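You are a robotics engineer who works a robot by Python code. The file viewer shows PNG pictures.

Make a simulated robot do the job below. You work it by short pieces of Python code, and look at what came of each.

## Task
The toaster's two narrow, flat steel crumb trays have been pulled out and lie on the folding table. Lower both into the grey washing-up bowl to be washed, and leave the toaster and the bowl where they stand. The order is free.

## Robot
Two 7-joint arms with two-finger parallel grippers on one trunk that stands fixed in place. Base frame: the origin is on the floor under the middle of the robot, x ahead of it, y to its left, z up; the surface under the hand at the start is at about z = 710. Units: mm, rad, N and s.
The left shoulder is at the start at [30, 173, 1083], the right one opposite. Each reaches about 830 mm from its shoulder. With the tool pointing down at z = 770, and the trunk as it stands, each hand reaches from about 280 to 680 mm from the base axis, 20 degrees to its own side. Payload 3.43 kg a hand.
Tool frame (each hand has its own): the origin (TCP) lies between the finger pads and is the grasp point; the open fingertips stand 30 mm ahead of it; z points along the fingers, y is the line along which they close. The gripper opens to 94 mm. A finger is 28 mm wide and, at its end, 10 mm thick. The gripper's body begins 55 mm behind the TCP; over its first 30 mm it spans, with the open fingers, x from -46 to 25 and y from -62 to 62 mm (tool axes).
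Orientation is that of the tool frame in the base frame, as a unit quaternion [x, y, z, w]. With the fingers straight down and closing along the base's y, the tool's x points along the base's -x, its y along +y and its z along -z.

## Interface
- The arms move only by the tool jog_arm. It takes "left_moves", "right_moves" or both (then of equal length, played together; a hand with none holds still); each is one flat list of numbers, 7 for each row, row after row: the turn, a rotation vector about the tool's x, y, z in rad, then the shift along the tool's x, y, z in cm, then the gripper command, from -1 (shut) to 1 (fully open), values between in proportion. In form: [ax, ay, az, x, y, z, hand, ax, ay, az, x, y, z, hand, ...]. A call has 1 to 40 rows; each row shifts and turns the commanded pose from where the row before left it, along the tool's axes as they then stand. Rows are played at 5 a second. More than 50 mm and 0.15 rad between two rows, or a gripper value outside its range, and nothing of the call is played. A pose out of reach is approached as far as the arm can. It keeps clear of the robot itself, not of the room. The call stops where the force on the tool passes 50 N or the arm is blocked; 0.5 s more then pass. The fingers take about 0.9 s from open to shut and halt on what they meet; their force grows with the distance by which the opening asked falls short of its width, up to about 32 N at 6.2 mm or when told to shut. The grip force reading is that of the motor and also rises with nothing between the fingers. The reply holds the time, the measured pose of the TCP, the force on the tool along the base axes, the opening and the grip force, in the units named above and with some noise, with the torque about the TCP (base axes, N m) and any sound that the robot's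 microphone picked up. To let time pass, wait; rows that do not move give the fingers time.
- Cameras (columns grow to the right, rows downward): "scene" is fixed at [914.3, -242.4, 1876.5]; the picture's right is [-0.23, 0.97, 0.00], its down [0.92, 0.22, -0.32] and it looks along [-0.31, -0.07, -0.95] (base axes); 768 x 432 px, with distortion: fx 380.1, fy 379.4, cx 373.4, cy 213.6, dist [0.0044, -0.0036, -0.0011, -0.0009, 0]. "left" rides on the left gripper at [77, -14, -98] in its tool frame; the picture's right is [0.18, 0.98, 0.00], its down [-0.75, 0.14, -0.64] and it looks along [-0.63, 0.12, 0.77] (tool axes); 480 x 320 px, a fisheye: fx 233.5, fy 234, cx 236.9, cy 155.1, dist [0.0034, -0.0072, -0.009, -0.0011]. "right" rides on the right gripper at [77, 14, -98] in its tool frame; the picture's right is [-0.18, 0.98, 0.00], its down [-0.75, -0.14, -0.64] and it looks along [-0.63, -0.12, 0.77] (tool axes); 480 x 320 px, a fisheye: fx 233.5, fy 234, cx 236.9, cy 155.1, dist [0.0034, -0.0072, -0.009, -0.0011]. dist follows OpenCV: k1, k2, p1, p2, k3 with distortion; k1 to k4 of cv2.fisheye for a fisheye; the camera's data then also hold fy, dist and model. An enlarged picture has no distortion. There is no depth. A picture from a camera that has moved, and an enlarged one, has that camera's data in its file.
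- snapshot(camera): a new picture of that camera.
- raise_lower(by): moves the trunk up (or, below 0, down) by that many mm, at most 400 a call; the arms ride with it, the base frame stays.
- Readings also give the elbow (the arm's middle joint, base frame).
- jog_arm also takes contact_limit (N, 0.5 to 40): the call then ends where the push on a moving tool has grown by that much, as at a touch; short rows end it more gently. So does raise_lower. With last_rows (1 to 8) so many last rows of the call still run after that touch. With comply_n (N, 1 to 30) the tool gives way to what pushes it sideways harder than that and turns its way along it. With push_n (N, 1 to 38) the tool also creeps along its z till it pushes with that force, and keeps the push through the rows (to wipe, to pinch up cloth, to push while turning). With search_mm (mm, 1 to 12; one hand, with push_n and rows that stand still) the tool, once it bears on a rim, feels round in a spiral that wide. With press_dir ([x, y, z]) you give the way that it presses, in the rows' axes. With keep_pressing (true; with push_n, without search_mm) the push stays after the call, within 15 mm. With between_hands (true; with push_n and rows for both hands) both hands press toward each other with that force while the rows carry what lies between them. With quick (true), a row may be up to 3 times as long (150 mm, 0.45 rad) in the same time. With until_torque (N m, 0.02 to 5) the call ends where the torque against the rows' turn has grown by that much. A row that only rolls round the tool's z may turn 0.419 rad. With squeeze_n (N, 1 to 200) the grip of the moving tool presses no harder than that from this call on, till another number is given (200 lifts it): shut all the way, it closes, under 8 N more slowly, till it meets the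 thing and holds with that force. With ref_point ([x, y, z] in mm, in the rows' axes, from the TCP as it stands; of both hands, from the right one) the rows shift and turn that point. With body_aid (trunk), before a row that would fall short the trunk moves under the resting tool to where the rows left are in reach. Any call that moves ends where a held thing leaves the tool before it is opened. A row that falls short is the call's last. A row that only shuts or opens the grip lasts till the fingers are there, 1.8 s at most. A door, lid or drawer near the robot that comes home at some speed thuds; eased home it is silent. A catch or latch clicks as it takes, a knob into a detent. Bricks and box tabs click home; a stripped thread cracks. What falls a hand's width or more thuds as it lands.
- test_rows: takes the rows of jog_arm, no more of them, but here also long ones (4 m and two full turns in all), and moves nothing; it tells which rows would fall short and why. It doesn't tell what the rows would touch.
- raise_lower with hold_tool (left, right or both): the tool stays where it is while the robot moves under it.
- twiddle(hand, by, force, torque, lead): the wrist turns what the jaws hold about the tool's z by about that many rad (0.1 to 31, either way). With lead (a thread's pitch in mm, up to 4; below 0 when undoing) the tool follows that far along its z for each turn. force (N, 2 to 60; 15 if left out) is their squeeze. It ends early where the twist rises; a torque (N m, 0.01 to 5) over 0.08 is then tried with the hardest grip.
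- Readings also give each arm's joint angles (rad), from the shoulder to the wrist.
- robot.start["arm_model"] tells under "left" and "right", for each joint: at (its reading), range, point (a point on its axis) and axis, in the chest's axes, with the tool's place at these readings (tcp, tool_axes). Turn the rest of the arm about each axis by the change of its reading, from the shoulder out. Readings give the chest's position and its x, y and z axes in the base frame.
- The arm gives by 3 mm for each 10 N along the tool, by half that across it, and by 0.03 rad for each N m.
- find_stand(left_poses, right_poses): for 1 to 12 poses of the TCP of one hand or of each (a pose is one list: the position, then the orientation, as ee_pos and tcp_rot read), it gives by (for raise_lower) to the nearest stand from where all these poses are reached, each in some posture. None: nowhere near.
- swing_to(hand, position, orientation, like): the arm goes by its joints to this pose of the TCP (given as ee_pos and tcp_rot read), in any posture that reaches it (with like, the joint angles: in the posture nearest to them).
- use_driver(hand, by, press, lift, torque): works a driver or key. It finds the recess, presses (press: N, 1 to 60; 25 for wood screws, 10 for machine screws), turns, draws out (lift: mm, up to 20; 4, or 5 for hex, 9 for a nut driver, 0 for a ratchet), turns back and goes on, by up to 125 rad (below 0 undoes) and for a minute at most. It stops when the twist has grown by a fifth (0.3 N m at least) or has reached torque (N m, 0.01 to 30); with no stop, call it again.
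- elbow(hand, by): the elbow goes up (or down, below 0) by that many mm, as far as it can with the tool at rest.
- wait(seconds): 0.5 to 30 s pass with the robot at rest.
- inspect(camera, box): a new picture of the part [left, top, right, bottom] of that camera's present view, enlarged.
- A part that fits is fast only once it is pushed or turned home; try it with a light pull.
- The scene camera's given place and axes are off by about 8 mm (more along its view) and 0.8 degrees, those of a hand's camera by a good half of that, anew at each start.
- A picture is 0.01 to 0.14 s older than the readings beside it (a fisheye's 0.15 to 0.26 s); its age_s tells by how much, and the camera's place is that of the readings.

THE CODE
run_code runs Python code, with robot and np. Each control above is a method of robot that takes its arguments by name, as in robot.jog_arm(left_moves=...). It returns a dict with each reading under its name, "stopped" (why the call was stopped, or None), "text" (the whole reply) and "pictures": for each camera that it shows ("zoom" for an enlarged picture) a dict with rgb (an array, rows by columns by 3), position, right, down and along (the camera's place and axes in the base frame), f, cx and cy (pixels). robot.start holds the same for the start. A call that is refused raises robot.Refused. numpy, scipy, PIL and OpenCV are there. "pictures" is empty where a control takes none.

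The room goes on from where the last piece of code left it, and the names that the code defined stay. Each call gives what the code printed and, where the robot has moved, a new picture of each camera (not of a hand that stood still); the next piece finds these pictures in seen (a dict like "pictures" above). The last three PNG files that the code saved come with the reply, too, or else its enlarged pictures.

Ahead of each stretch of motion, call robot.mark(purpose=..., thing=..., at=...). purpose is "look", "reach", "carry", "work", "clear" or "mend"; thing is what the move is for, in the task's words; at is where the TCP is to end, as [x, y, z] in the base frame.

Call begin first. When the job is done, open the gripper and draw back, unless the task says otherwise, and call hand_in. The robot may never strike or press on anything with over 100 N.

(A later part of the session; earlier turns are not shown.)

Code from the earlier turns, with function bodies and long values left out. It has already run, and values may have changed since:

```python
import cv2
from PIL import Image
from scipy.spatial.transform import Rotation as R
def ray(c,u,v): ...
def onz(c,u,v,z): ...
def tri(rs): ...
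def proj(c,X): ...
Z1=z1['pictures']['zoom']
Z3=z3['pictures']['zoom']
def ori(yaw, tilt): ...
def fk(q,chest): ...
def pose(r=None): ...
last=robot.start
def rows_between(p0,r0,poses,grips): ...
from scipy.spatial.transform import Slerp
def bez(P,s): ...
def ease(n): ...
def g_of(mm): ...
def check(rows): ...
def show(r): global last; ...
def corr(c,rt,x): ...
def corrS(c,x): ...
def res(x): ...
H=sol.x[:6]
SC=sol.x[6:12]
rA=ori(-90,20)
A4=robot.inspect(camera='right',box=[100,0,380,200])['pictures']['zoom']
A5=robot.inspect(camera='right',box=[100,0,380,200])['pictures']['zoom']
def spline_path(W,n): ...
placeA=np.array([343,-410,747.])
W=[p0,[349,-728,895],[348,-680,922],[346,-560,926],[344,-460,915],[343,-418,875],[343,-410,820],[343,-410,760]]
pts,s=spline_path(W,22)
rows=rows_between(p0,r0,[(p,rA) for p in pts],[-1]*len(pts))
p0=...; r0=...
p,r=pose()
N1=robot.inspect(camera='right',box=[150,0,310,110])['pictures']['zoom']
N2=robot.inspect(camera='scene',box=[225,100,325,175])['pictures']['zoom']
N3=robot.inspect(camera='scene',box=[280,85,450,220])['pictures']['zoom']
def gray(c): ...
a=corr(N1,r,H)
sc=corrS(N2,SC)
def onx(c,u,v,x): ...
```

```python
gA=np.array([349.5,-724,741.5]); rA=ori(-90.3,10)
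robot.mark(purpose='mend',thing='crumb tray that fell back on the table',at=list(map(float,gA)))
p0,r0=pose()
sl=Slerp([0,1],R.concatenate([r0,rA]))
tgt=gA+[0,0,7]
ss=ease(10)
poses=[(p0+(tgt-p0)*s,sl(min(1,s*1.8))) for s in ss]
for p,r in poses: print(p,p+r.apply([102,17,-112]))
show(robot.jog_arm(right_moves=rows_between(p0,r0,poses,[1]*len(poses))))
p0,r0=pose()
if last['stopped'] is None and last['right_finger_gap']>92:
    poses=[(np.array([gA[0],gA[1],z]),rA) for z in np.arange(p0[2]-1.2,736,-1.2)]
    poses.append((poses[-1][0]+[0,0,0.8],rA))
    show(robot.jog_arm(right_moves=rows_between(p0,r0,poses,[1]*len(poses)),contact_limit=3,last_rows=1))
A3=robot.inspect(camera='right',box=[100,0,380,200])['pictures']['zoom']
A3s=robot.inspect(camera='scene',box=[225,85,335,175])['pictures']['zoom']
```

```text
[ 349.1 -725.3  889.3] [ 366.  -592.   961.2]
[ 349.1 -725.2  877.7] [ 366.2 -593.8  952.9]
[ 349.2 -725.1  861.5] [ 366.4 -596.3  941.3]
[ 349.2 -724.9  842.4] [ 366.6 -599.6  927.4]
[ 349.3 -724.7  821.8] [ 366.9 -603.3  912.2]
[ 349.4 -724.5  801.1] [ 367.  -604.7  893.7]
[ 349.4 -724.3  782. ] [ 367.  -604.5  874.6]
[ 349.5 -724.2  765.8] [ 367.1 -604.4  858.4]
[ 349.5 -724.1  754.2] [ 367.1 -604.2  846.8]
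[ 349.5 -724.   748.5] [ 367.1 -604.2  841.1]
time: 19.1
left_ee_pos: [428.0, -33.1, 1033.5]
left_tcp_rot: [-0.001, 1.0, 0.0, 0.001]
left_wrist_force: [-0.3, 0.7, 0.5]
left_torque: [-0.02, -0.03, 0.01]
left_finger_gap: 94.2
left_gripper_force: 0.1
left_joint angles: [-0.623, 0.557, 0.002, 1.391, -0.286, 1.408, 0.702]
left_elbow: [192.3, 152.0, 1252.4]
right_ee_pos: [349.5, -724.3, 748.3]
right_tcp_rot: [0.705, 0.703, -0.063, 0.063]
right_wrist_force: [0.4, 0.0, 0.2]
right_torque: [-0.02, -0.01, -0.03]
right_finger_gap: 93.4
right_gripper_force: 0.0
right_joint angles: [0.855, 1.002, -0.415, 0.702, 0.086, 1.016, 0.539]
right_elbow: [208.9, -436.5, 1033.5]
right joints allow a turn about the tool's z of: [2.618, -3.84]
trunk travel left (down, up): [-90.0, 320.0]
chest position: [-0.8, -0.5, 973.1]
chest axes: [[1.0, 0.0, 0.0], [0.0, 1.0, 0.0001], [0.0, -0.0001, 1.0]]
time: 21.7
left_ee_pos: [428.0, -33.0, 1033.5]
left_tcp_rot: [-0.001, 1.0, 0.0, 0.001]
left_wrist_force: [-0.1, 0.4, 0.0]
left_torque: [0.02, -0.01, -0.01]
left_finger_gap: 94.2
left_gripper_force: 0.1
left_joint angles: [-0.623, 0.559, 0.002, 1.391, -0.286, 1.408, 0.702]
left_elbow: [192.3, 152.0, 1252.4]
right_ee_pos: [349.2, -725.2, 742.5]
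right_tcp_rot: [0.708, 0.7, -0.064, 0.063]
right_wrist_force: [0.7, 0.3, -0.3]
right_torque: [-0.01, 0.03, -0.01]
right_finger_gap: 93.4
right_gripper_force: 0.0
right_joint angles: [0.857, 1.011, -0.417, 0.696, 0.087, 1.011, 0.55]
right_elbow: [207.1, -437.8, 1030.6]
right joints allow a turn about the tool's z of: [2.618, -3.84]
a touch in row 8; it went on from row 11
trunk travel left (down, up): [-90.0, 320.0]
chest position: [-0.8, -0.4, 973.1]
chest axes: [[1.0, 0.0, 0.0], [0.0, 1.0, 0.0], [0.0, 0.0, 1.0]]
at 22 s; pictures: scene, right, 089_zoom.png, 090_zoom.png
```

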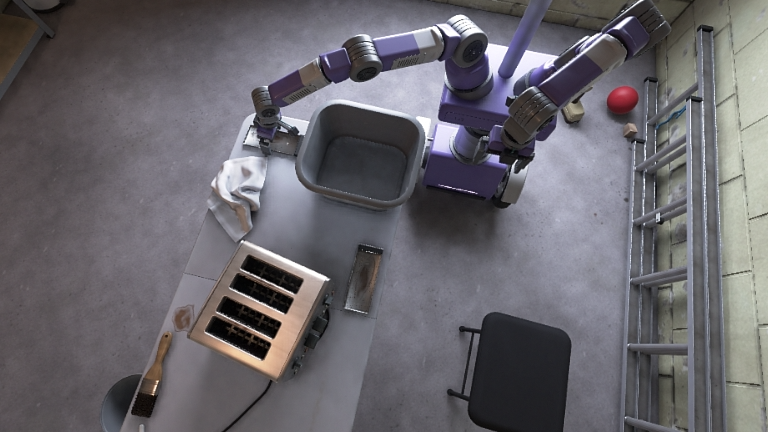

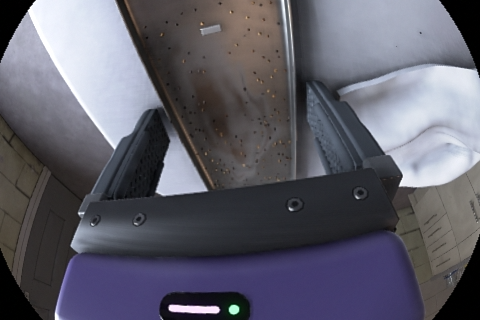

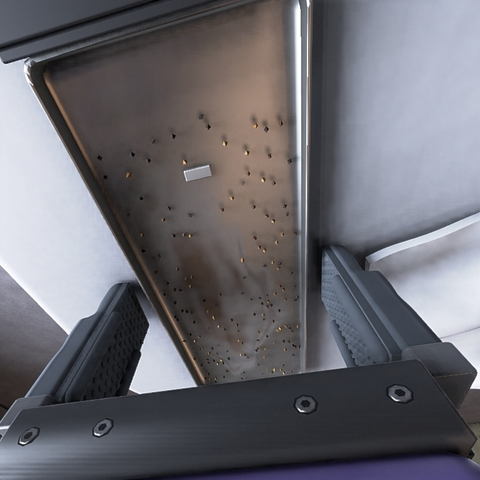

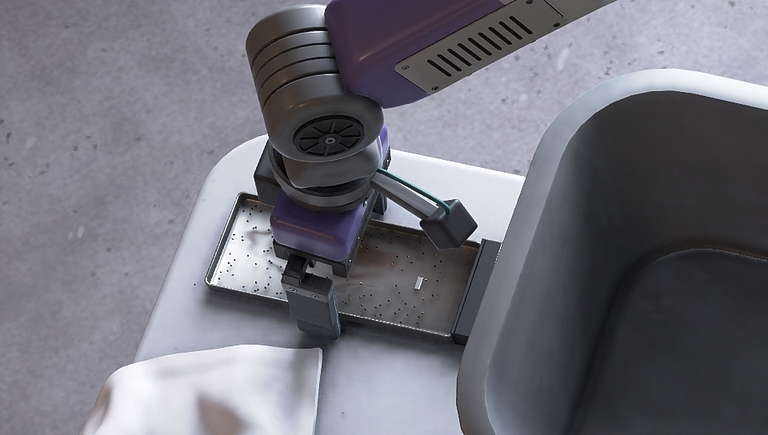

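```python
robot.mark(purpose='mend',thing='crumb tray that fell back on the table',at=[349.5,-725,762])
show(robot.jog_arm(right_moves=[0,0,0,0,0,0.05,-1, 0,0,0,0,0,0,-1, 0,0,0,0,0,0,-1, 0,0,0,0,0,0,-1],squeeze_n=200))
B0=robot.inspect(camera='right',box=[100,0,380,200])['pictures']['zoom']
p0,r0=pose()
if 72<last['right_finger_gap']<80 and last['right_gripper_force']>20:
    tgt=p0+[0,0,20]
    poses=[(p0+(tgt-p0)*s,r0) for s in ease(4)]
    show(robot.jog_arm(right_moves=rows_between(p0,r0,poses,[-1]*4)))
    B1=robot.inspect(camera='right',box=[100,0,380,200])['pictures']['zoom']
    show(robot.wait(seconds=1.5))
    B2=robot.inspect(camera='right',box=[100,0,380,200])['pictures']['zoom']
    Image.fromarray(np.hstack([x['rgb'] for x in (B0,B1,B2)])).save('cmp.png')
```

```text
time: 23.1
left_ee_pos: [428.0, -33.0, 1033.5]
left_tcp_rot: [-0.001, 1.0, 0.0, 0.001]
left_wrist_force: [0.5, 0.0, 0.2]
left_mean force: [-0.07, -0.04, 0.08]
left_torque: [-0.01, 0.01, -0.03]
left_finger_gap: 94.2
left_gripper_force: 0.0
left_joint angles: [-0.623, 0.559, 0.002, 1.391, -0.286, 1.408, 0.702]
left_elbow: [192.3, 152.0, 1252.4]
right_ee_pos: [350.0, -725.0, 741.0]
right_tcp_rot: [0.709, 0.7, -0.061, 0.062]
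right_wrist_force: [0.6, 0.4, -0.4]
right_mean force: [0.35, 0.15, -0.34]
right_torque: [0.06, 0.02, -0.01]
right_finger_gap: 77.5
right_gripper_force: 32.0
right_joint angles: [0.864, 1.018, -0.412, 0.682, 0.091, 1.023, 0.546]
right_elbow: [207.4, -438.6, 1027.0]
right joints allow a turn about the tool's z of: [2.618, -3.84]
trunk travel left (down, up): [-90.0, 320.0]
chest position: [-0.8, -0.4, 973.1]
chest axes: [[1.0, 0.0, 0.0], [0.0, 1.0, 0.0], [0.0, 0.0, 1.0]]
time: 24.2
left_ee_pos: [428.0, -33.0, 1033.5]
left_tcp_rot: [-0.001, 1.0, 0.0, 0.001]
left_wrist_force: [0.4, -0.3, -0.1]
left_torque: [0.01, -0.01, -0.04]
left_finger_gap: 94.2
left_gripper_force: 0.1
left_joint angles: [-0.623, 0.559, 0.002, 1.391, -0.286, 1.408, 0.702]
left_elbow: [192.3, 152.0, 1252.4]
right_ee_pos: [349.1, -725.8, 762.3]
right_tcp_rot: [0.709, 0.7, -0.062, 0.062]
right_wrist_force: [0.2, 1.1, -0.8]
right_torque: [-0.02, -0.02, -0.02]
right_finger_gap: 77.5
right_gripper_force: 31.8
right_joint angles: [0.853, 0.983, -0.417, 0.689, 0.086, 1.052, 0.545]
right_elbow: [208.1, -438.4, 1039.3]
right joints allow a turn about the tool's z of: [2.618, -3.84]
trunk travel left (down, up): [-90.0, 320.0]
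chest position: [-0.8, -0.4, 973.1]
chest axes: [[1.0, 0.0, 0.0], [0.0, 1.0, 0.0], [0.0, 0.0, 1.0]]
time: 25.7
left_ee_pos: [428.0, -33.0, 1033.5]
left_tcp_rot: [-0.001, 1.0, 0.0, 0.001]
left_wrist_force: [0.9, -0.7, 0.2]
left_mean force: [0.08, -0.09, 0.03]
left_torque: [0.01, 0.0, -0.02]
left_finger_gap: 94.2
left_gripper_force: 0.0
left_joint angles: [-0.623, 0.559, 0.002, 1.391, -0.286, 1.408, 0.702]
left_elbow: [192.3, 152.0, 1252.4]
right_ee_pos: [349.2, -725.8, 762.1]
right_tcp_rot: [0.709, 0.7, -0.062, 0.062]
right_wrist_force: [-0.1, -0.4, -1.0]
right_mean force: [0.07, 0.12, -0.86]
right_torque: [-0.01, 0.01, 0.02]
right_finger_gap: 77.5
right_gripper_force: 32.0
right_joint angles: [0.853, 0.983, -0.417, 0.689, 0.086, 1.052, 0.545]
right_elbow: [206.7, -436.8, 1038.3]
trunk travel left (down, up): [-90.0, 320.0]
chest position: [-0.8, -0.4, 973.1]
chest axes: [[1.0, 0.0, 0.0], [0.0, 1.0, 0.0001], [0.0, -0.0001, 1.0]]
at 26 s; pictures: scene, right, cmp.png
```

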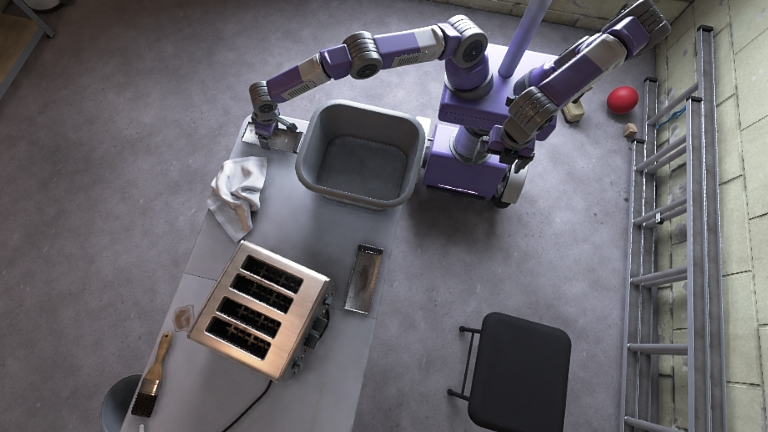

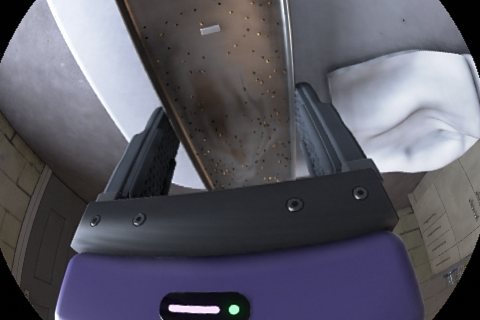

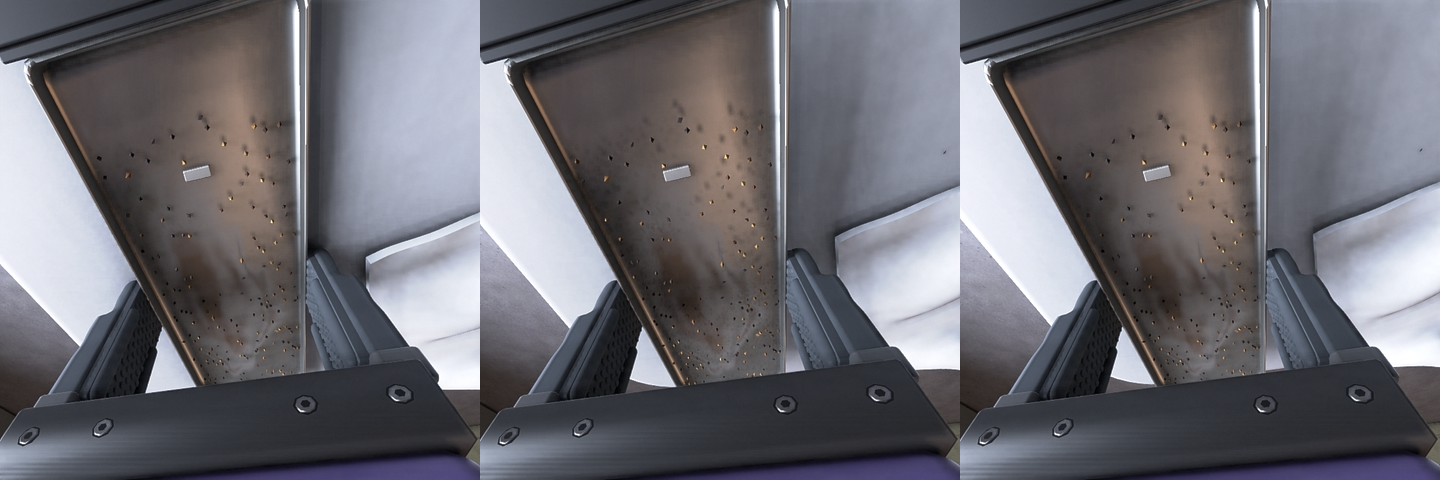

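```python
p0,r0=pose()
placeA=np.array([343,-404,745.])
robot.mark(purpose='carry',thing='crumb tray beside the cloth',at=list(map(float,placeA)))
W=[p0,[349,-726,830],[349,-720,882],[348,-680,912],[346,-560,915],[344,-455,908],[343,-412,870],[343,-404,820],[343,-404,757]]
pts,s=spline_path(W,28)
rows=rows_between(p0,r0,[(p,rA) for p in pts],[-1]*len(pts))
t=robot.test_rows(right_moves=rows)['text'];print(check(rows),t)
if 'every row' in t:
    show(robot.jog_arm(right_moves=rows))
    if last['stopped'] is None and abs(last['right_finger_gap']-77.5)<1.5:
        p0,r0=pose()
        poses=[(np.array([placeA[0],placeA[1],z]),rA) for z in np.arange(p0[2]-1.5,737,-1.5)]
        show(robot.jog_arm(right_moves=rows_between(p0,r0,poses,[-1]*len(poses)),contact_limit=2.5))
A6=robot.inspect(camera='right',box=[60,0,420,220])['pictures']['zoom']
A6s=robot.inspect(camera='scene',box=[280,70,450,220])['pictures']['zoom']
```

```text
(28, np.float64(0.008), np.float64(29.0)) every row is in reach
time: 31.6
left_ee_pos: [428.0, -33.0, 1033.5]
left_tcp_rot: [-0.001, 1.0, 0.0, 0.001]
left_wrist_force: [0.0, -0.2, 0.2]
left_torque: [0.03, -0.01, 0.03]
left_finger_gap: 94.2
left_gripper_force: 0.1
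left_joint angles: [-0.623, 0.557, 0.002, 1.391, -0.286, 1.408, 0.702]
left_elbow: [192.3, 152.0, 1252.4]
right_ee_pos: [342.2, -404.2, 757.2]
right_tcp_rot: [0.706, 0.703, -0.061, 0.062]
right_wrist_force: [-0.2, -0.5, -0.9]
right_torque: [-0.03, 0.02, 0.02]
right_finger_gap: 77.5
right_gripper_force: 32.1
right_joint angles: [0.068, 0.49, -0.567, 2.108, -0.532, 0.375, 1.508]
right_elbow: [209.0, -294.6, 1216.4]
right joints allow a turn about the tool's z of: [2.967, -5.061]
trunk travel left (down, up): [-90.0, 320.0]
chest position: [-0.7, -0.4, 973.0]
chest axes: [[1.0, 0.0, -0.0001], [0.0, 1.0, 0.0], [0.0001, 0.0, 1.0]]
time: 34.0
left_ee_pos: [428.0, -33.0, 1033.5]
left_tcp_rot: [-0.001, 1.0, 0.0, 0.001]
left_wrist_force: [0.0, -0.8, -0.2]
left_torque: [-0.01, 0.0, -0.02]
left_finger_gap: 94.2
left_gripper_force: 0.1
left_joint angles: [-0.623, 0.557, 0.002, 1.391, -0.286, 1.408, 0.702]
left_elbow: [192.3, 152.0, 1252.4]
right_ee_pos: [343.8, -402.6, 746.0]
right_tcp_rot: [0.706, 0.703, -0.061, 0.062]
right_wrist_force: [0.0, 0.3, -0.5]
right_torque: [0.01, 0.02, 0.0]
right_finger_gap: 77.5
right_gripper_force: 31.9
right_joint angles: [0.073, 0.525, -0.569, 2.107, -0.531, 0.342, 1.515]
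right_elbow: [214.9, -293.6, 1208.5]
right joints allow a turn about the tool's z of: [2.967, -5.061]
trunk travel left (down, up): [-90.0, 320.0]
chest position: [-0.8, -0.4, 973.0]
chest axes: [[1.0, 0.0, 0.0], [0.0, 1.0, 0.0], [0.0, 0.0, 1.0]]
stopped in row 9 (right hand): the force on the tool changed by as much as was asked; the commanded pose now lies on the row's line, as far along as the tool got
at 35 s; pictures: scene, right, 102_zoom.png, 103_zoom.png
```

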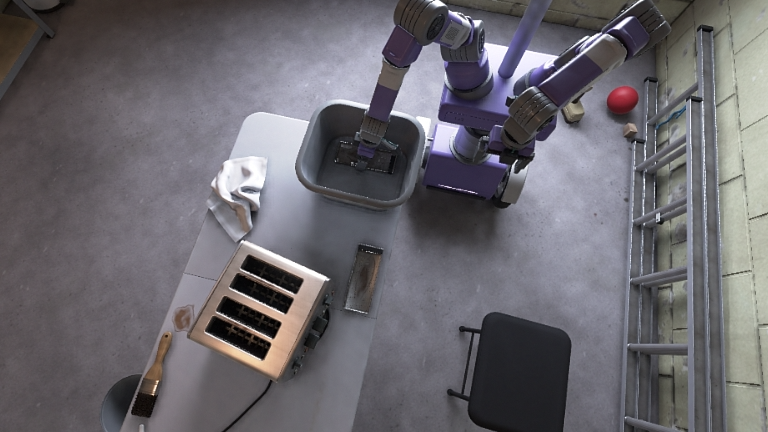

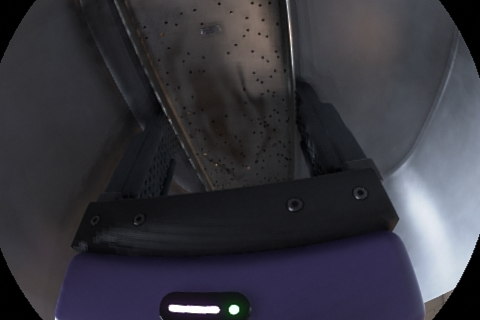

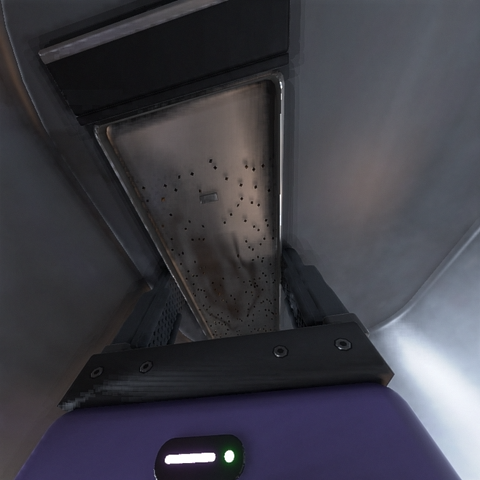

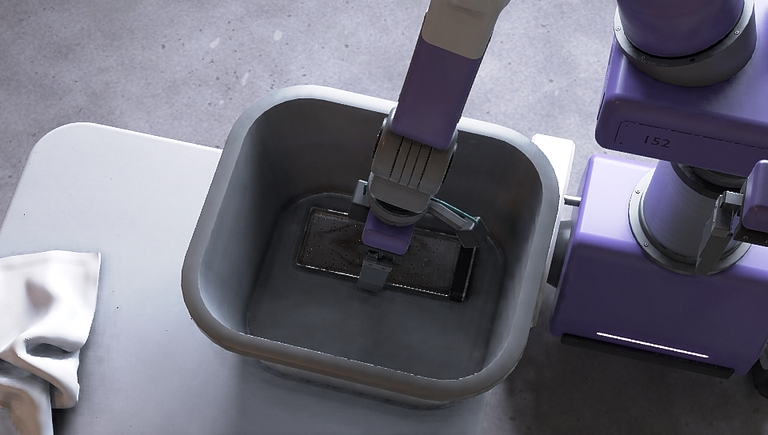

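```python
robot.mark(purpose='clear',thing='first crumb tray, in the bowl',at=[346,-402,850])
r_=robot.jog_arm(right_moves=[0,0,0,0,0,0,1]); last=r_
print(last['right_finger_gap'],last['right_ee_pos'],last['right_wrist_force'],last['stopped'],[l for l in last['text'].split('\n') if 'heard' in l])
p0,r0=pose()
preB=np.array([724,-311,832.]); rB=ori(0,30)
W=[p0,[344,-403,800],[352,-400,865],[400,-388,905],[520,-355,918],[640,-325,908],[708,-313,872],preB]
pts,s=spline_path(W,26)
sl=Slerp([0,1],R.concatenate([r0,rB]))
def sm(x): x=np.clip(x,0,1); return 0.5*x+0.5*(3*x*x-2*x**3)
poses=[(p,sl(sm((x-0.16)/0.80))) for p,x in zip(pts,s)]
rows=rows_between(p0,r0,poses,[1]*len(poses))
print(check(rows))
for p,r in poses: print(p,'cam',p+r.apply([102,17,-105]),'tips',p+r.apply([14,57,30]),p+r.apply([14,-57,30]))
print(robot.test_rows(right_moves=rows)['text'])
```

```text
94.0 [343.7, -402.5, 745.9] [0.2, -0.1, 0.8] None []
(26, np.float64(0.137), np.float64(30.5))
[ 343.7 -402.6  751.2] cam [ 361.  -284.1  836.9] tips [ 400.8 -394.3  719.3] [ 286.8 -393.8  719.1]
[ 343.7 -402.8  760.3] cam [ 361.1 -284.2  846.1] tips [ 400.8 -394.4  728.5] [ 286.8 -394.   728.2]
[ 343.8 -402.9  773. ] cam [ 361.1 -284.4  858.8] tips [ 400.9 -394.6  741.2] [ 286.9 -394.1  741. ]
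[ 343.9 -403.   789. ] cam [ 361.2 -284.4  874.8] tips [ 401.  -394.6  757.1] [ 287.  -394.2  756.9]
[ 344.2 -402.9  807.9] cam [ 361.5 -284.4  893.6] tips [ 401.3 -394.6  776. ] [ 287.3 -394.1  775.8]
[ 345.8 -402.3  829.3] cam [ 363.1 -283.8  915. ] tips [ 402.9 -394.   797.4] [ 288.9 -393.5  797.2]
[ 349.2 -401.   852.7] cam [ 361.9 -281.4  937.8] tips [ 406.2 -390.9  821.1] [ 292.2 -394.4  820.2]
[ 358.  -398.3  876.3] cam [ 362.3 -277.3  960.2] tips [ 414.5 -385.   845.2] [ 301.1 -395.6  843.2]
[ 377.6 -393.5  894.5] cam [ 371.1 -271.4  976.6] tips [ 433.4 -376.2  863.9] [ 321.2 -395.8  860.5]
[ 403.  -387.2  905.7] cam [ 383.3 -264.9  985.5] tips [ 457.4 -365.1  875.7] [ 347.6 -395.4  870.9]
[ 431.  -379.6  911. ] cam [ 396.5 -258.8  987.9] tips [ 483.2 -352.2  881.6] [ 377.6 -394.5  875.3]
[ 459.9 -371.5  914.7] cam [ 409.2 -254.3  988.2] tips [ 509.  -338.6  885.8] [ 409.4 -393.5  878.4]
[ 489.2 -363.3  917.1] cam [ 422.1 -252.   986.6] tips [ 534.4 -324.9  888.4] [ 442.9 -392.4  880.3]
[ 518.6 -355.4  918. ] cam [ 435.8 -252.4  983.3] tips [ 559.1 -311.9  889.3] [ 477.5 -391.1  880.9]
[ 547.8 -347.6  917.4] cam [ 450.7 -255.1  978.3] tips [ 582.9 -299.9  888.5] [ 512.6 -389.3  880.3]
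[ 576.3 -340.1  915.6] cam [ 466.9 -259.2  972.3] tips [ 605.9 -289.   886.3] [ 547.5 -386.6  878.9]
[ 603.9 -333.1  912.9] cam [ 484.7 -264.5  965.7] tips [ 627.9 -279.5  883.1] [ 581.5 -383.4  876.6]
[ 630.3 -327.   909.5] cam [ 503.5 -270.4  958.8] tips [ 649.1 -271.7  879. ] [ 614.  -380.   873.8]
[ 654.9 -322.1  904.4] cam [ 522.8 -276.4  950.9] tips [ 669.2 -265.7  873.3] [ 644.  -376.8  869.4]
[ 676.6 -318.1  895.5] cam [ 540.7 -281.9  939.7] tips [ 686.9 -261.2  863.9] [ 670.3 -374.   861.1]
[ 694.7 -315.   884.5] cam [ 556.4 -286.6  926.9] tips [ 702.  -258.   852.3] [ 692.1 -371.5  850.6]
[ 708.3 -313.   871.7] cam [ 568.5 -290.5  912.8] tips [ 713.2 -255.9  839.1] [ 708.6 -369.8  838.3]
[ 716.2 -311.9  857.9] cam [ 575.6 -293.7  898.1] tips [ 719.5 -254.8  825. ] [ 718.5 -368.8  824.8]
[ 720.6 -311.3  846. ] cam [ 579.8 -294.3  885.9] tips [ 723.5 -254.3  813. ] [ 723.5 -368.3  813. ]
[ 723.  -311.1  837.2] cam [ 582.1 -294.1  877.1] tips [ 725.8 -254.1  804.2] [ 725.8 -368.1  804.2]
[ 724. -311.  832.] cam [ 583.2 -294.   871.9] tips [ 726.9 -254.   799. ] [ 726.9 -368.   799. ]
every row is in reach
at 37 s; pictures: scene, right
```

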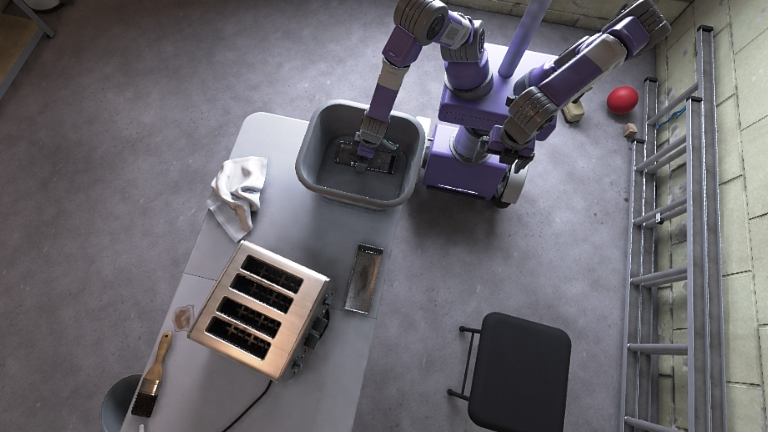

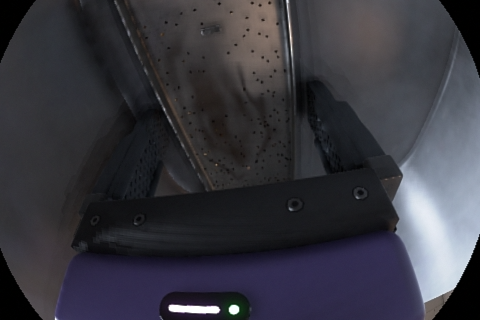

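```python
robot.mark(purpose='reach',thing='second crumb tray, beside the toaster',at=list(map(float,preB)))
show(robot.jog_arm(right_moves=rows))
C1=robot.inspect(camera='right',box=[140,0,340,130])['pictures']['zoom']
C1s=robot.inspect(camera='scene',box=[290,150,450,330])['pictures']['zoom']
Image.fromarray(C1['rgb']).resize((960,960),Image.LANCZOS).save('c1.png')
Image.fromarray(C1s['rgb']).save('c1s.png')
```

```text
time: 43.6
left_ee_pos: [428.0, -33.0, 1033.5]
left_tcp_rot: [-0.001, 1.0, 0.0, 0.001]
left_wrist_force: [0.5, -0.3, 0.7]
left_torque: [0.01, -0.01, 0.01]
left_finger_gap: 94.2
left_gripper_force: 0.0
left_joint angles: [-0.623, 0.559, 0.002, 1.391, -0.286, 1.408, 0.702]
left_elbow: [192.3, 152.0, 1252.4]
right_ee_pos: [724.1, -310.6, 830.0]
right_tcp_rot: [-0.002, 0.966, 0.002, 0.257]
right_wrist_force: [0.0, -0.4, -0.3]
right_torque: [-0.03, -0.01, -0.01]
right_finger_gap: 94.0
right_gripper_force: 0.2
right_joint angles: [0.223, 1.119, 0.082, 0.668, -0.367, 0.794, -0.124]
right_elbow: [329.2, -272.7, 1051.1]
right joints allow a turn about the tool's z of: [3.491, -2.967]
trunk travel left (down, up): [-90.0, 320.0]
chest position: [-0.8, -0.4, 973.1]
chest axes: [[1.0, 0.0, 0.0], [0.0, 1.0, 0.0], [0.0, 0.0, 1.0]]
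at 45 s; pictures: scene, right, c1.png, c1s.png
```

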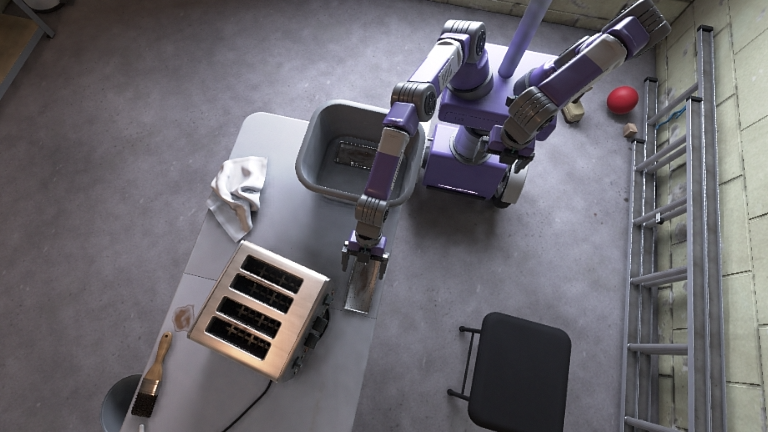

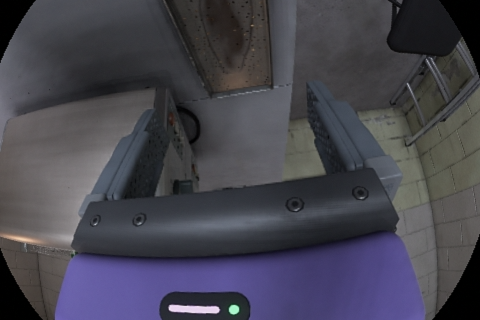

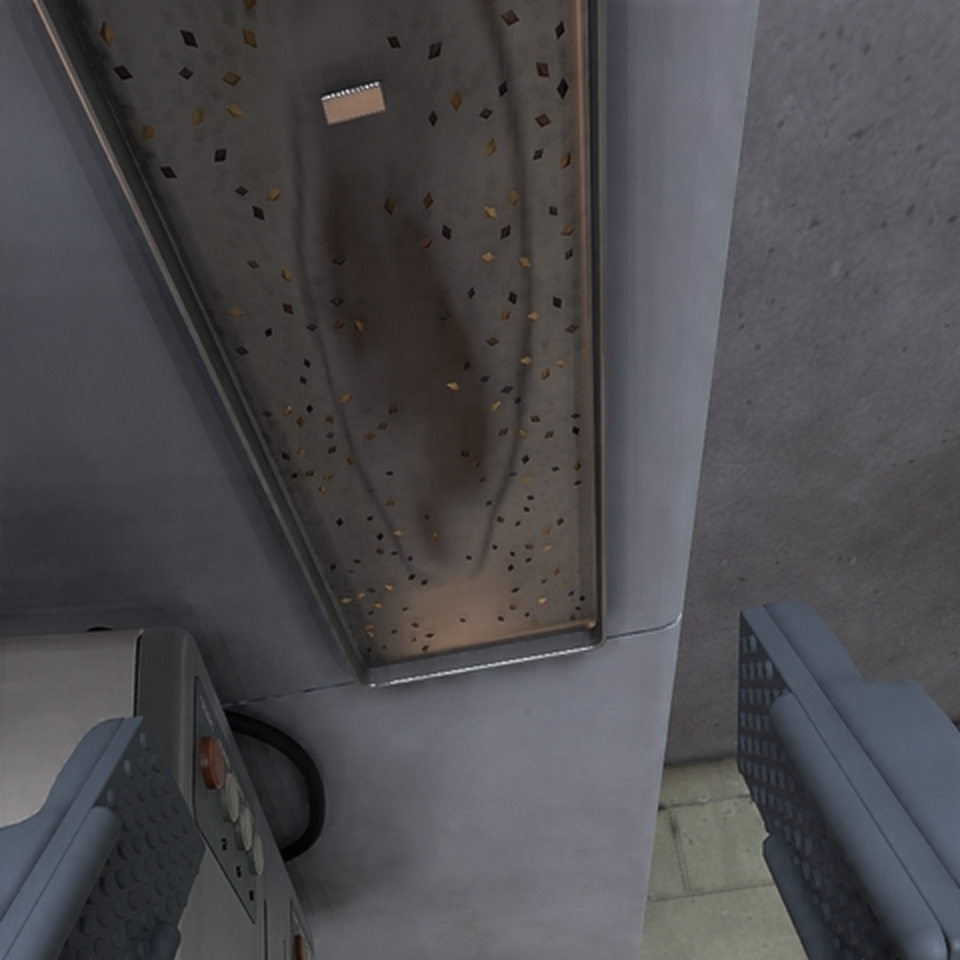

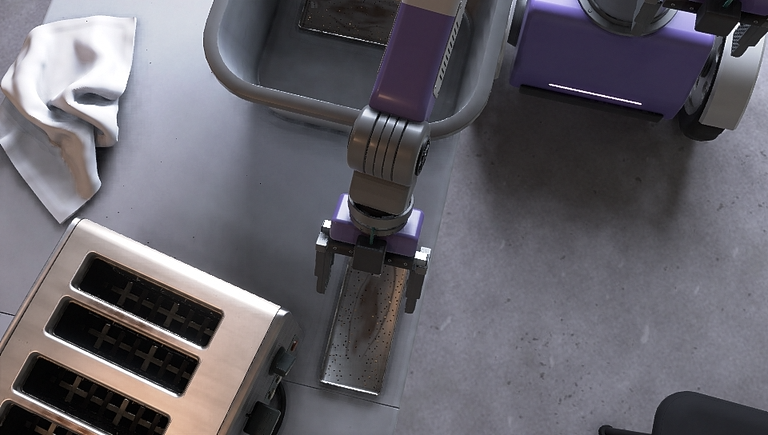

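```python
p,r=pose()
a=corr(C1,r,H)
print([onz(a,u/2,v/2,719) for u,v in [(34,0),(200,345),(362,682),(606,0),(606,320),(607,642)]])
print('toaster bottom corner',onz(a,195/2,640/2,715))
l2=robot.inspect(camera='left',box=[40,40,160,160])['pictures']['zoom']
Image.fromarray(l2['rgb']).resize((960,960),Image.LANCZOS).save('l2.png')
for x,t in ((724,30),(727,30),(730,31)):
    print(x,t,robot.test_rows(right_moves=rows_between(p,r,[(np.array([x,-311,780.]),ori(0,t)),(np.array([x,-311,738.]),ori(0,t))],[1,1]))['text'])
```

```text
[array([ 675.1, -348.3,  719. ]), array([ 726.2, -348.2,  719. ]), array([ 840.2, -347.8,  719. ]), array([ 691.2, -270.6,  719. ]), array([ 739.2, -271. ,  719. ]), array([ 842. , -271.6,  719. ])]
toaster bottom corner [ 811.9 -389.6  715. ]
724 30 every row is in reach
727 30 every row is in reach
730 31 every row is in reach
at 50 s; pictures: scene, l2.png
```

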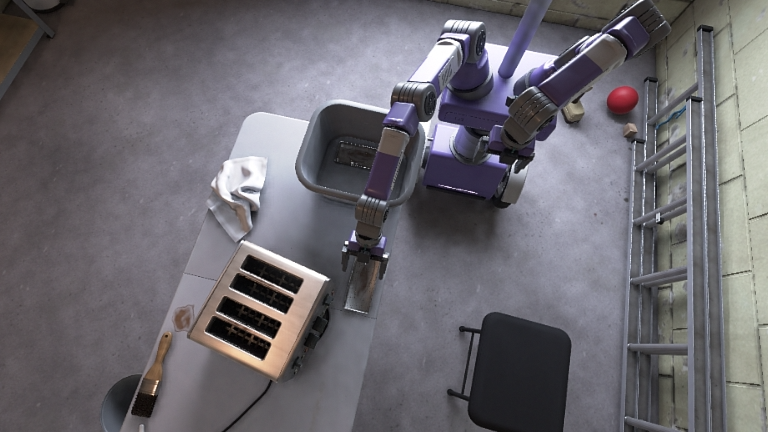

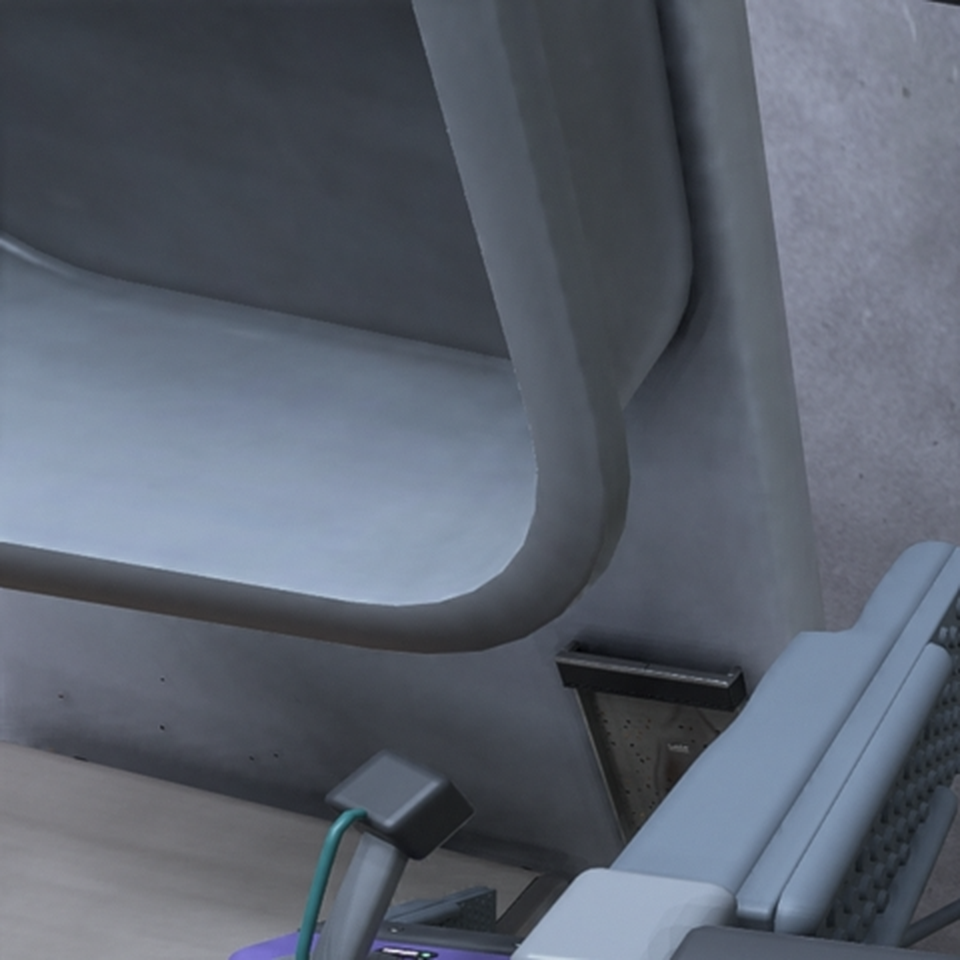

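```python
gB=np.array([727,-309.6,742.])
robot.mark(purpose='reach',thing='second crumb tray, beside the toaster',at=list(map(float,gB)))
p0,r0=pose()
tgt=gB+[0,0,7]
poses=[(p0+(tgt-p0)*s,rB) for s in ease(7)]
def brief(r):
    global last; last=r
    print({k:r[k] for k in ('time','right_ee_pos','right_tcp_rot','right_wrist_force','right_finger_gap','right_gripper_force','right_elbow','stopped')},[l for l in r['text'].split('\n') if 'heard' in l or 'touch' in l or 'right_mean' in l])
brief(robot.jog_arm(right_moves=rows_between(p0,r0,poses,[1]*7)))
p0,r0=pose()
if last['stopped'] is None:
    poses=[(np.array([gB[0],gB[1],z]),rB) for z in np.arange(p0[2]-1.2,736,-1.2)]
    brief(robot.jog_arm(right_moves=rows_between(p0,r0,poses,[1]*len(poses)),contact_limit=3))
C3=robot.inspect(camera='right',box=[100,0,380,200])['pictures']['zoom']
l3=robot.inspect(camera='left',box=[40,60,160,180])['pictures']['zoom']
```

```text
{'time': 52.9, 'right_ee_pos': [727.2, -309.9, 749.6], 'right_tcp_rot': [0.001, 0.966, -0.003, 0.258], 'right_wrist_force': [-0.5, -0.1, -0.5], 'right_finger_gap': 94.0, 'right_gripper_force': 0.1, 'right_elbow': [340.3, -269.6, 1006.1], 'stopped': None} []
{'time': 55.5, 'right_ee_pos': [726.7, -310.1, 743.7], 'right_tcp_rot': [-0.001, 0.966, 0.0, 0.26], 'right_wrist_force': [-1.0, -0.6, 0.5], 'right_finger_gap': 94.0, 'right_gripper_force': 0.1, 'right_elbow': [337.9, -270.6, 1001.2], 'stopped': "stopped in row 9 (right hand): the force on the tool changed by as much as was asked; the commanded pose now lies on the row's line, as far along as the tool got"} []
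at 57 s; pictures: scene, right, 119_zoom.png, 120_zoom.png
```

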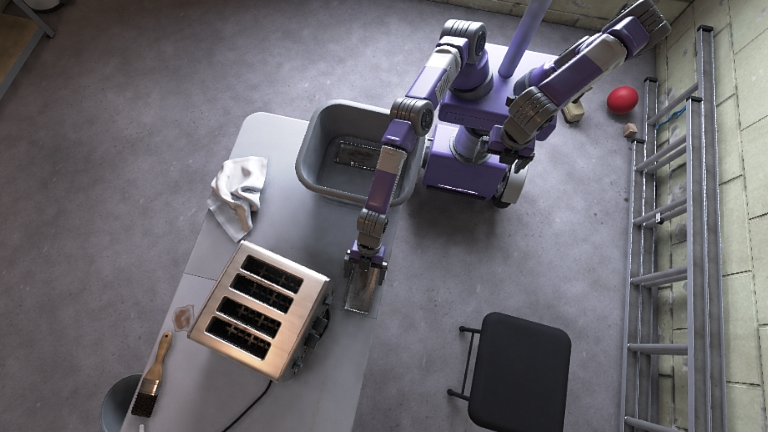

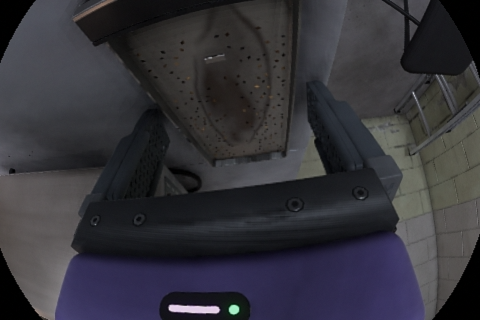

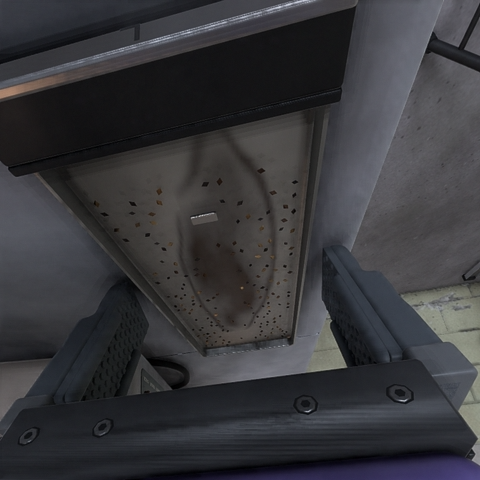

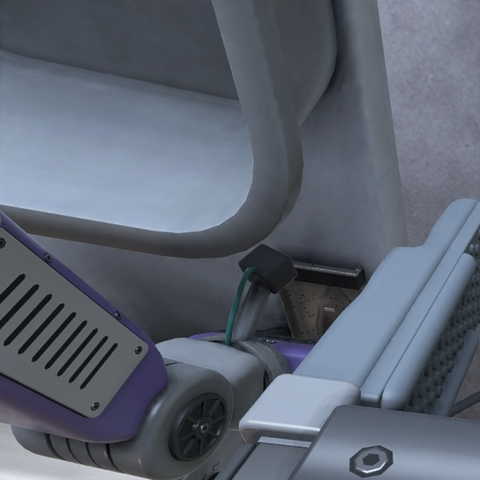

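```python
brief(robot.jog_arm(right_moves=[0,0,0,0.04,-0.05,0.07,-1]+[0,0,0,0,0,0,-1]*3,squeeze_n=200))
D0=robot.inspect(camera='right',box=[100,0,380,200])['pictures']['zoom']
p0,r0=pose()
placeB=np.array([449,-414,747.])
if 72<last['right_finger_gap']<80 and last['right_gripper_force']>20:
    robot.mark(purpose='carry',thing='second crumb tray',at=list(map(float,placeB)))
    tgt=p0+[0,0,20]
    poses=[(p0+(tgt-p0)*s,r0) for s in ease(4)]
    brief(robot.jog_arm(right_moves=rows_between(p0,r0,poses,[-1]*4)))
    D1=robot.inspect(camera='right',box=[100,0,380,200])['pictures']['zoom']
    import time; time.sleep(1.0)
    D2=robot.inspect(camera='right',box=[100,0,380,200])['pictures']['zoom']
    Image.fromarray(np.hstack([x['rgb'] for x in (D0,D1,D2)])).save('cmp.png')
```

```text
{'time': 61.7, 'right_ee_pos': [726.0, -310.4, 743.3], 'right_tcp_rot': [0.0, 0.965, 0.0, 0.261], 'right_wrist_force': [-0.8, 0.0, 2.8], 'right_finger_gap': 77.5, 'right_gripper_force': 31.9, 'right_elbow': [336.5, -270.3, 1001.5], 'stopped': None} ['right_mean force: [-0.05, -0.04, 2.32]']
{'time': 63.6, 'right_ee_pos': [726.9, -310.3, 762.9], 'right_tcp_rot': [0.0, 0.966, 0.0, 0.26], 'right_wrist_force': [-0.1, -0.2, -0.7], 'right_finger_gap': 77.5, 'right_gripper_force': 31.7, 'right_elbow': [335.0, -271.4, 1015.9], 'stopped': None} []
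at 66 s; pictures: scene, right, cmp.png
```

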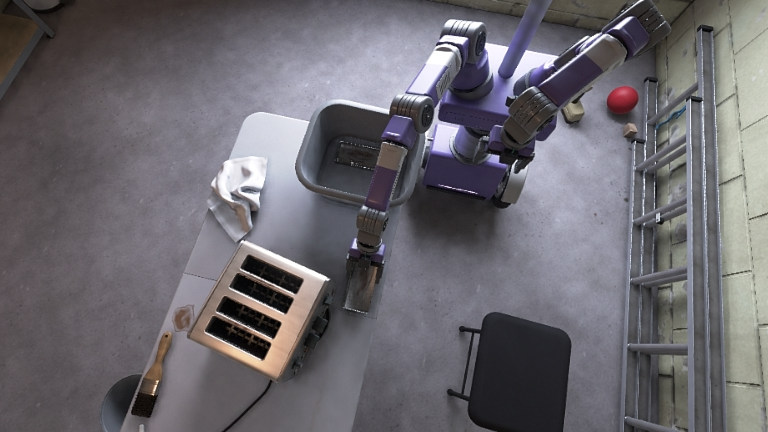

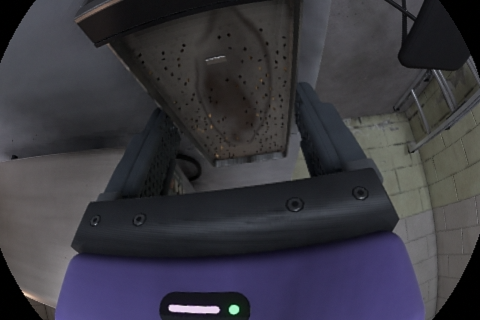

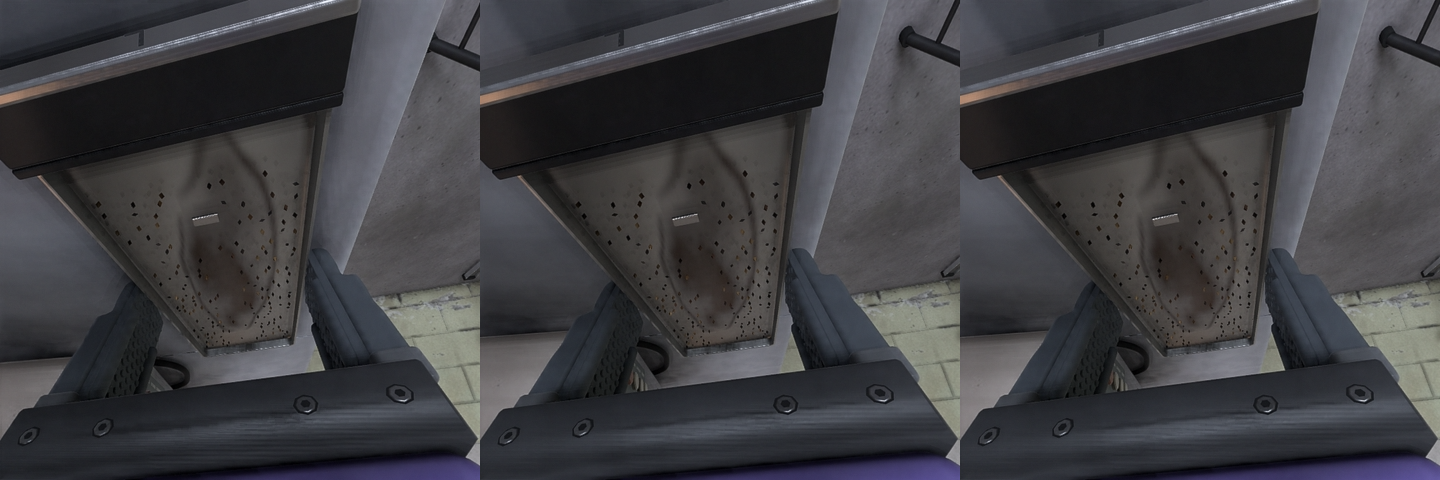

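```python
print('tray 1',[onz(corrS(A6s,SC),*uv,723) for uv in [(311,208),(296,264),(475,249),(464,300)]])
p0,r0=pose()
placeB=np.array([444,-402,747.]); rP=ori(-90,30)
W=[p0,[724,-310,825],[706,-312,878],[660,-322,912],[560,-356,918],[475,-391,912],[448,-401,880],[444,-402,830],[444,-402,758]]
pts,s=spline_path(W,32)
def smooth(x): x=np.clip(x,0,1); return 0.6*x+0.4*(3*x*x-2*x**3)
poses=[(p,ori(-90*smooth((x-0.17)/0.60),30)) for p,x in zip(pts,s)]
rows=rows_between(p0,r0,poses,[-1]*len(poses))
print(check(rows))
def sdf(x,y,hx,hy,rr):
    q=np.abs([x-395,y+398])-np.array([hx,hy])+rr
    return np.linalg.norm(np.maximum(q,0))+min(max(q),0)-rr
def bowl_gap(P):
    x,y,z=P; f=np.clip((z-714)/134,0,1)
    di=-sdf(x,y,119+28*f,138+27*f,55+23*f); do=sdf(x,y,165,186,95)
    h=max(di,do)
    return h if z<850 else np.hypot(max(h,0),z-850)
loc=[r0.inv().apply([dx,dy,-33]) for dx in np.linspace(-85,116,12) for dy in (-39,0,39)]
cam=[np.array(v) for v in ([102,5,-108],[102,29,-108],[86,5,-88],[86,29,-88])]
body=[np.array([x,y,-55]) for x in (25,-46) for y in (-66,66)]
for p,r in poses:
    T=np.array([p+r.apply(l) for l in loc])
    print(p,'tray',round(min(bowl_gap(q) for q in T)),'cam',round(min(bowl_gap(p+r.apply(c)) for c in cam)),'body',round(min(bowl_gap(p+r.apply(c)) for c in body)),'toaster',round(min(np.hypot(max(0,785-q[0]+0.18*min(0,q[1]+384)),max(0,q[1]+380)) for q in T)))
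print(robot.test_rows(right_moves=rows)['text'])
```

```text
tray 1 [array([ 308.6, -498.5,  723. ]), array([ 383.3, -497. ,  723. ]), array([ 317.7, -298.9,  723. ]), array([ 384.1, -297.8,  723. ])]
(32, np.float64(0.14), np.float64(24.2))
[ 726.9 -310.2  766.8] tray 82 cam 25 body 118 toaster 31
[ 726.8 -310.2  773.2] tray 82 cam 24 body 118 toaster 31
[ 726.6 -310.1  782. ] tray 82 cam 24 body 117 toaster 31
[ 726.2 -310.   792.9] tray 81 cam 24 body 117 toaster 31
[ 725.4 -310.   805.9] tray 80 cam 23 body 116 toaster 31
[ 724.4 -310.   820.7] tray 79 cam 26 body 115 toaster 31
[ 722.2 -310.1  837.1] tray 77 cam 36 body 115 toaster 31
[ 717.2 -310.6  854.5] tray 72 cam 49 body 115 toaster 30
[ 709.3 -311.6  872.2] tray 62 cam 64 body 112 toaster 22
[ 697.5 -313.4  888.9] tray 48 cam 75 body 109 toaster 11
[ 681.3 -316.9  902.8] tray 36 cam 87 body 105 toaster 0
[ 661.4 -321.6  911.8] tray 30 cam 95 body 102 toaster 24
[ 639.3 -327.9  914.3] tray 32 cam 98 body 100 toaster 42
[ 616.9 -335.2  916.1] tray 33 cam 99 body 101 toaster 52
[ 594.3 -343.3  917.3] tray 34 cam 101 body 106 toaster 77
[ 571.6 -351.7  917.9] tray 35 cam 101 body 109 toaster 104
[ 549.  -360.2  917.9] tray 35 cam 101 body 105 toaster 132
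[ 526.8 -369.3  917.2] tray 34 cam 100 body 103 toaster 162
[ 505.1 -378.6  915.8] tray 33 cam 100 body 101 toaster 191
[ 483.9 -387.5  913.4] tray 30 cam 100 body 99 toaster 221
[ 464.5 -395.   906.1] tray 32 cam 97 body 93 toaster 248
[ 451.5 -399.8  889.6] tray 37 cam 85 body 79 toaster 268
[ 446.5 -401.4  869.9] tray 37 cam 67 body 62 toaster 275
[ 444.7 -401.8  850.5] tray 33 cam 50 body 47 toaster 277
[ 444.  -402.   832.5] tray 29 cam 36 body 37 toaster 278
[ 444.  -402.   815.9] tray 26 cam 27 body 32 toaster 278
[ 444. -402.  801.] tray 23 cam 25 body 30 toaster 278
[ 444. -402.  788.] tray 20 cam 22 body 27 toaster 278
[ 444.  -402.   777.1] tray 17 cam 20 body 25 toaster 278
[ 444.  -402.   768.3] tray 16 cam 18 body 23 toaster 278
[ 444.  -402.   761.9] tray 14 cam 17 body 21 toaster 278
[ 444. -402.  758.] tray 13 cam 16 body 21 toaster 278
every row is in reach
at 70 s; pictures: scene
```

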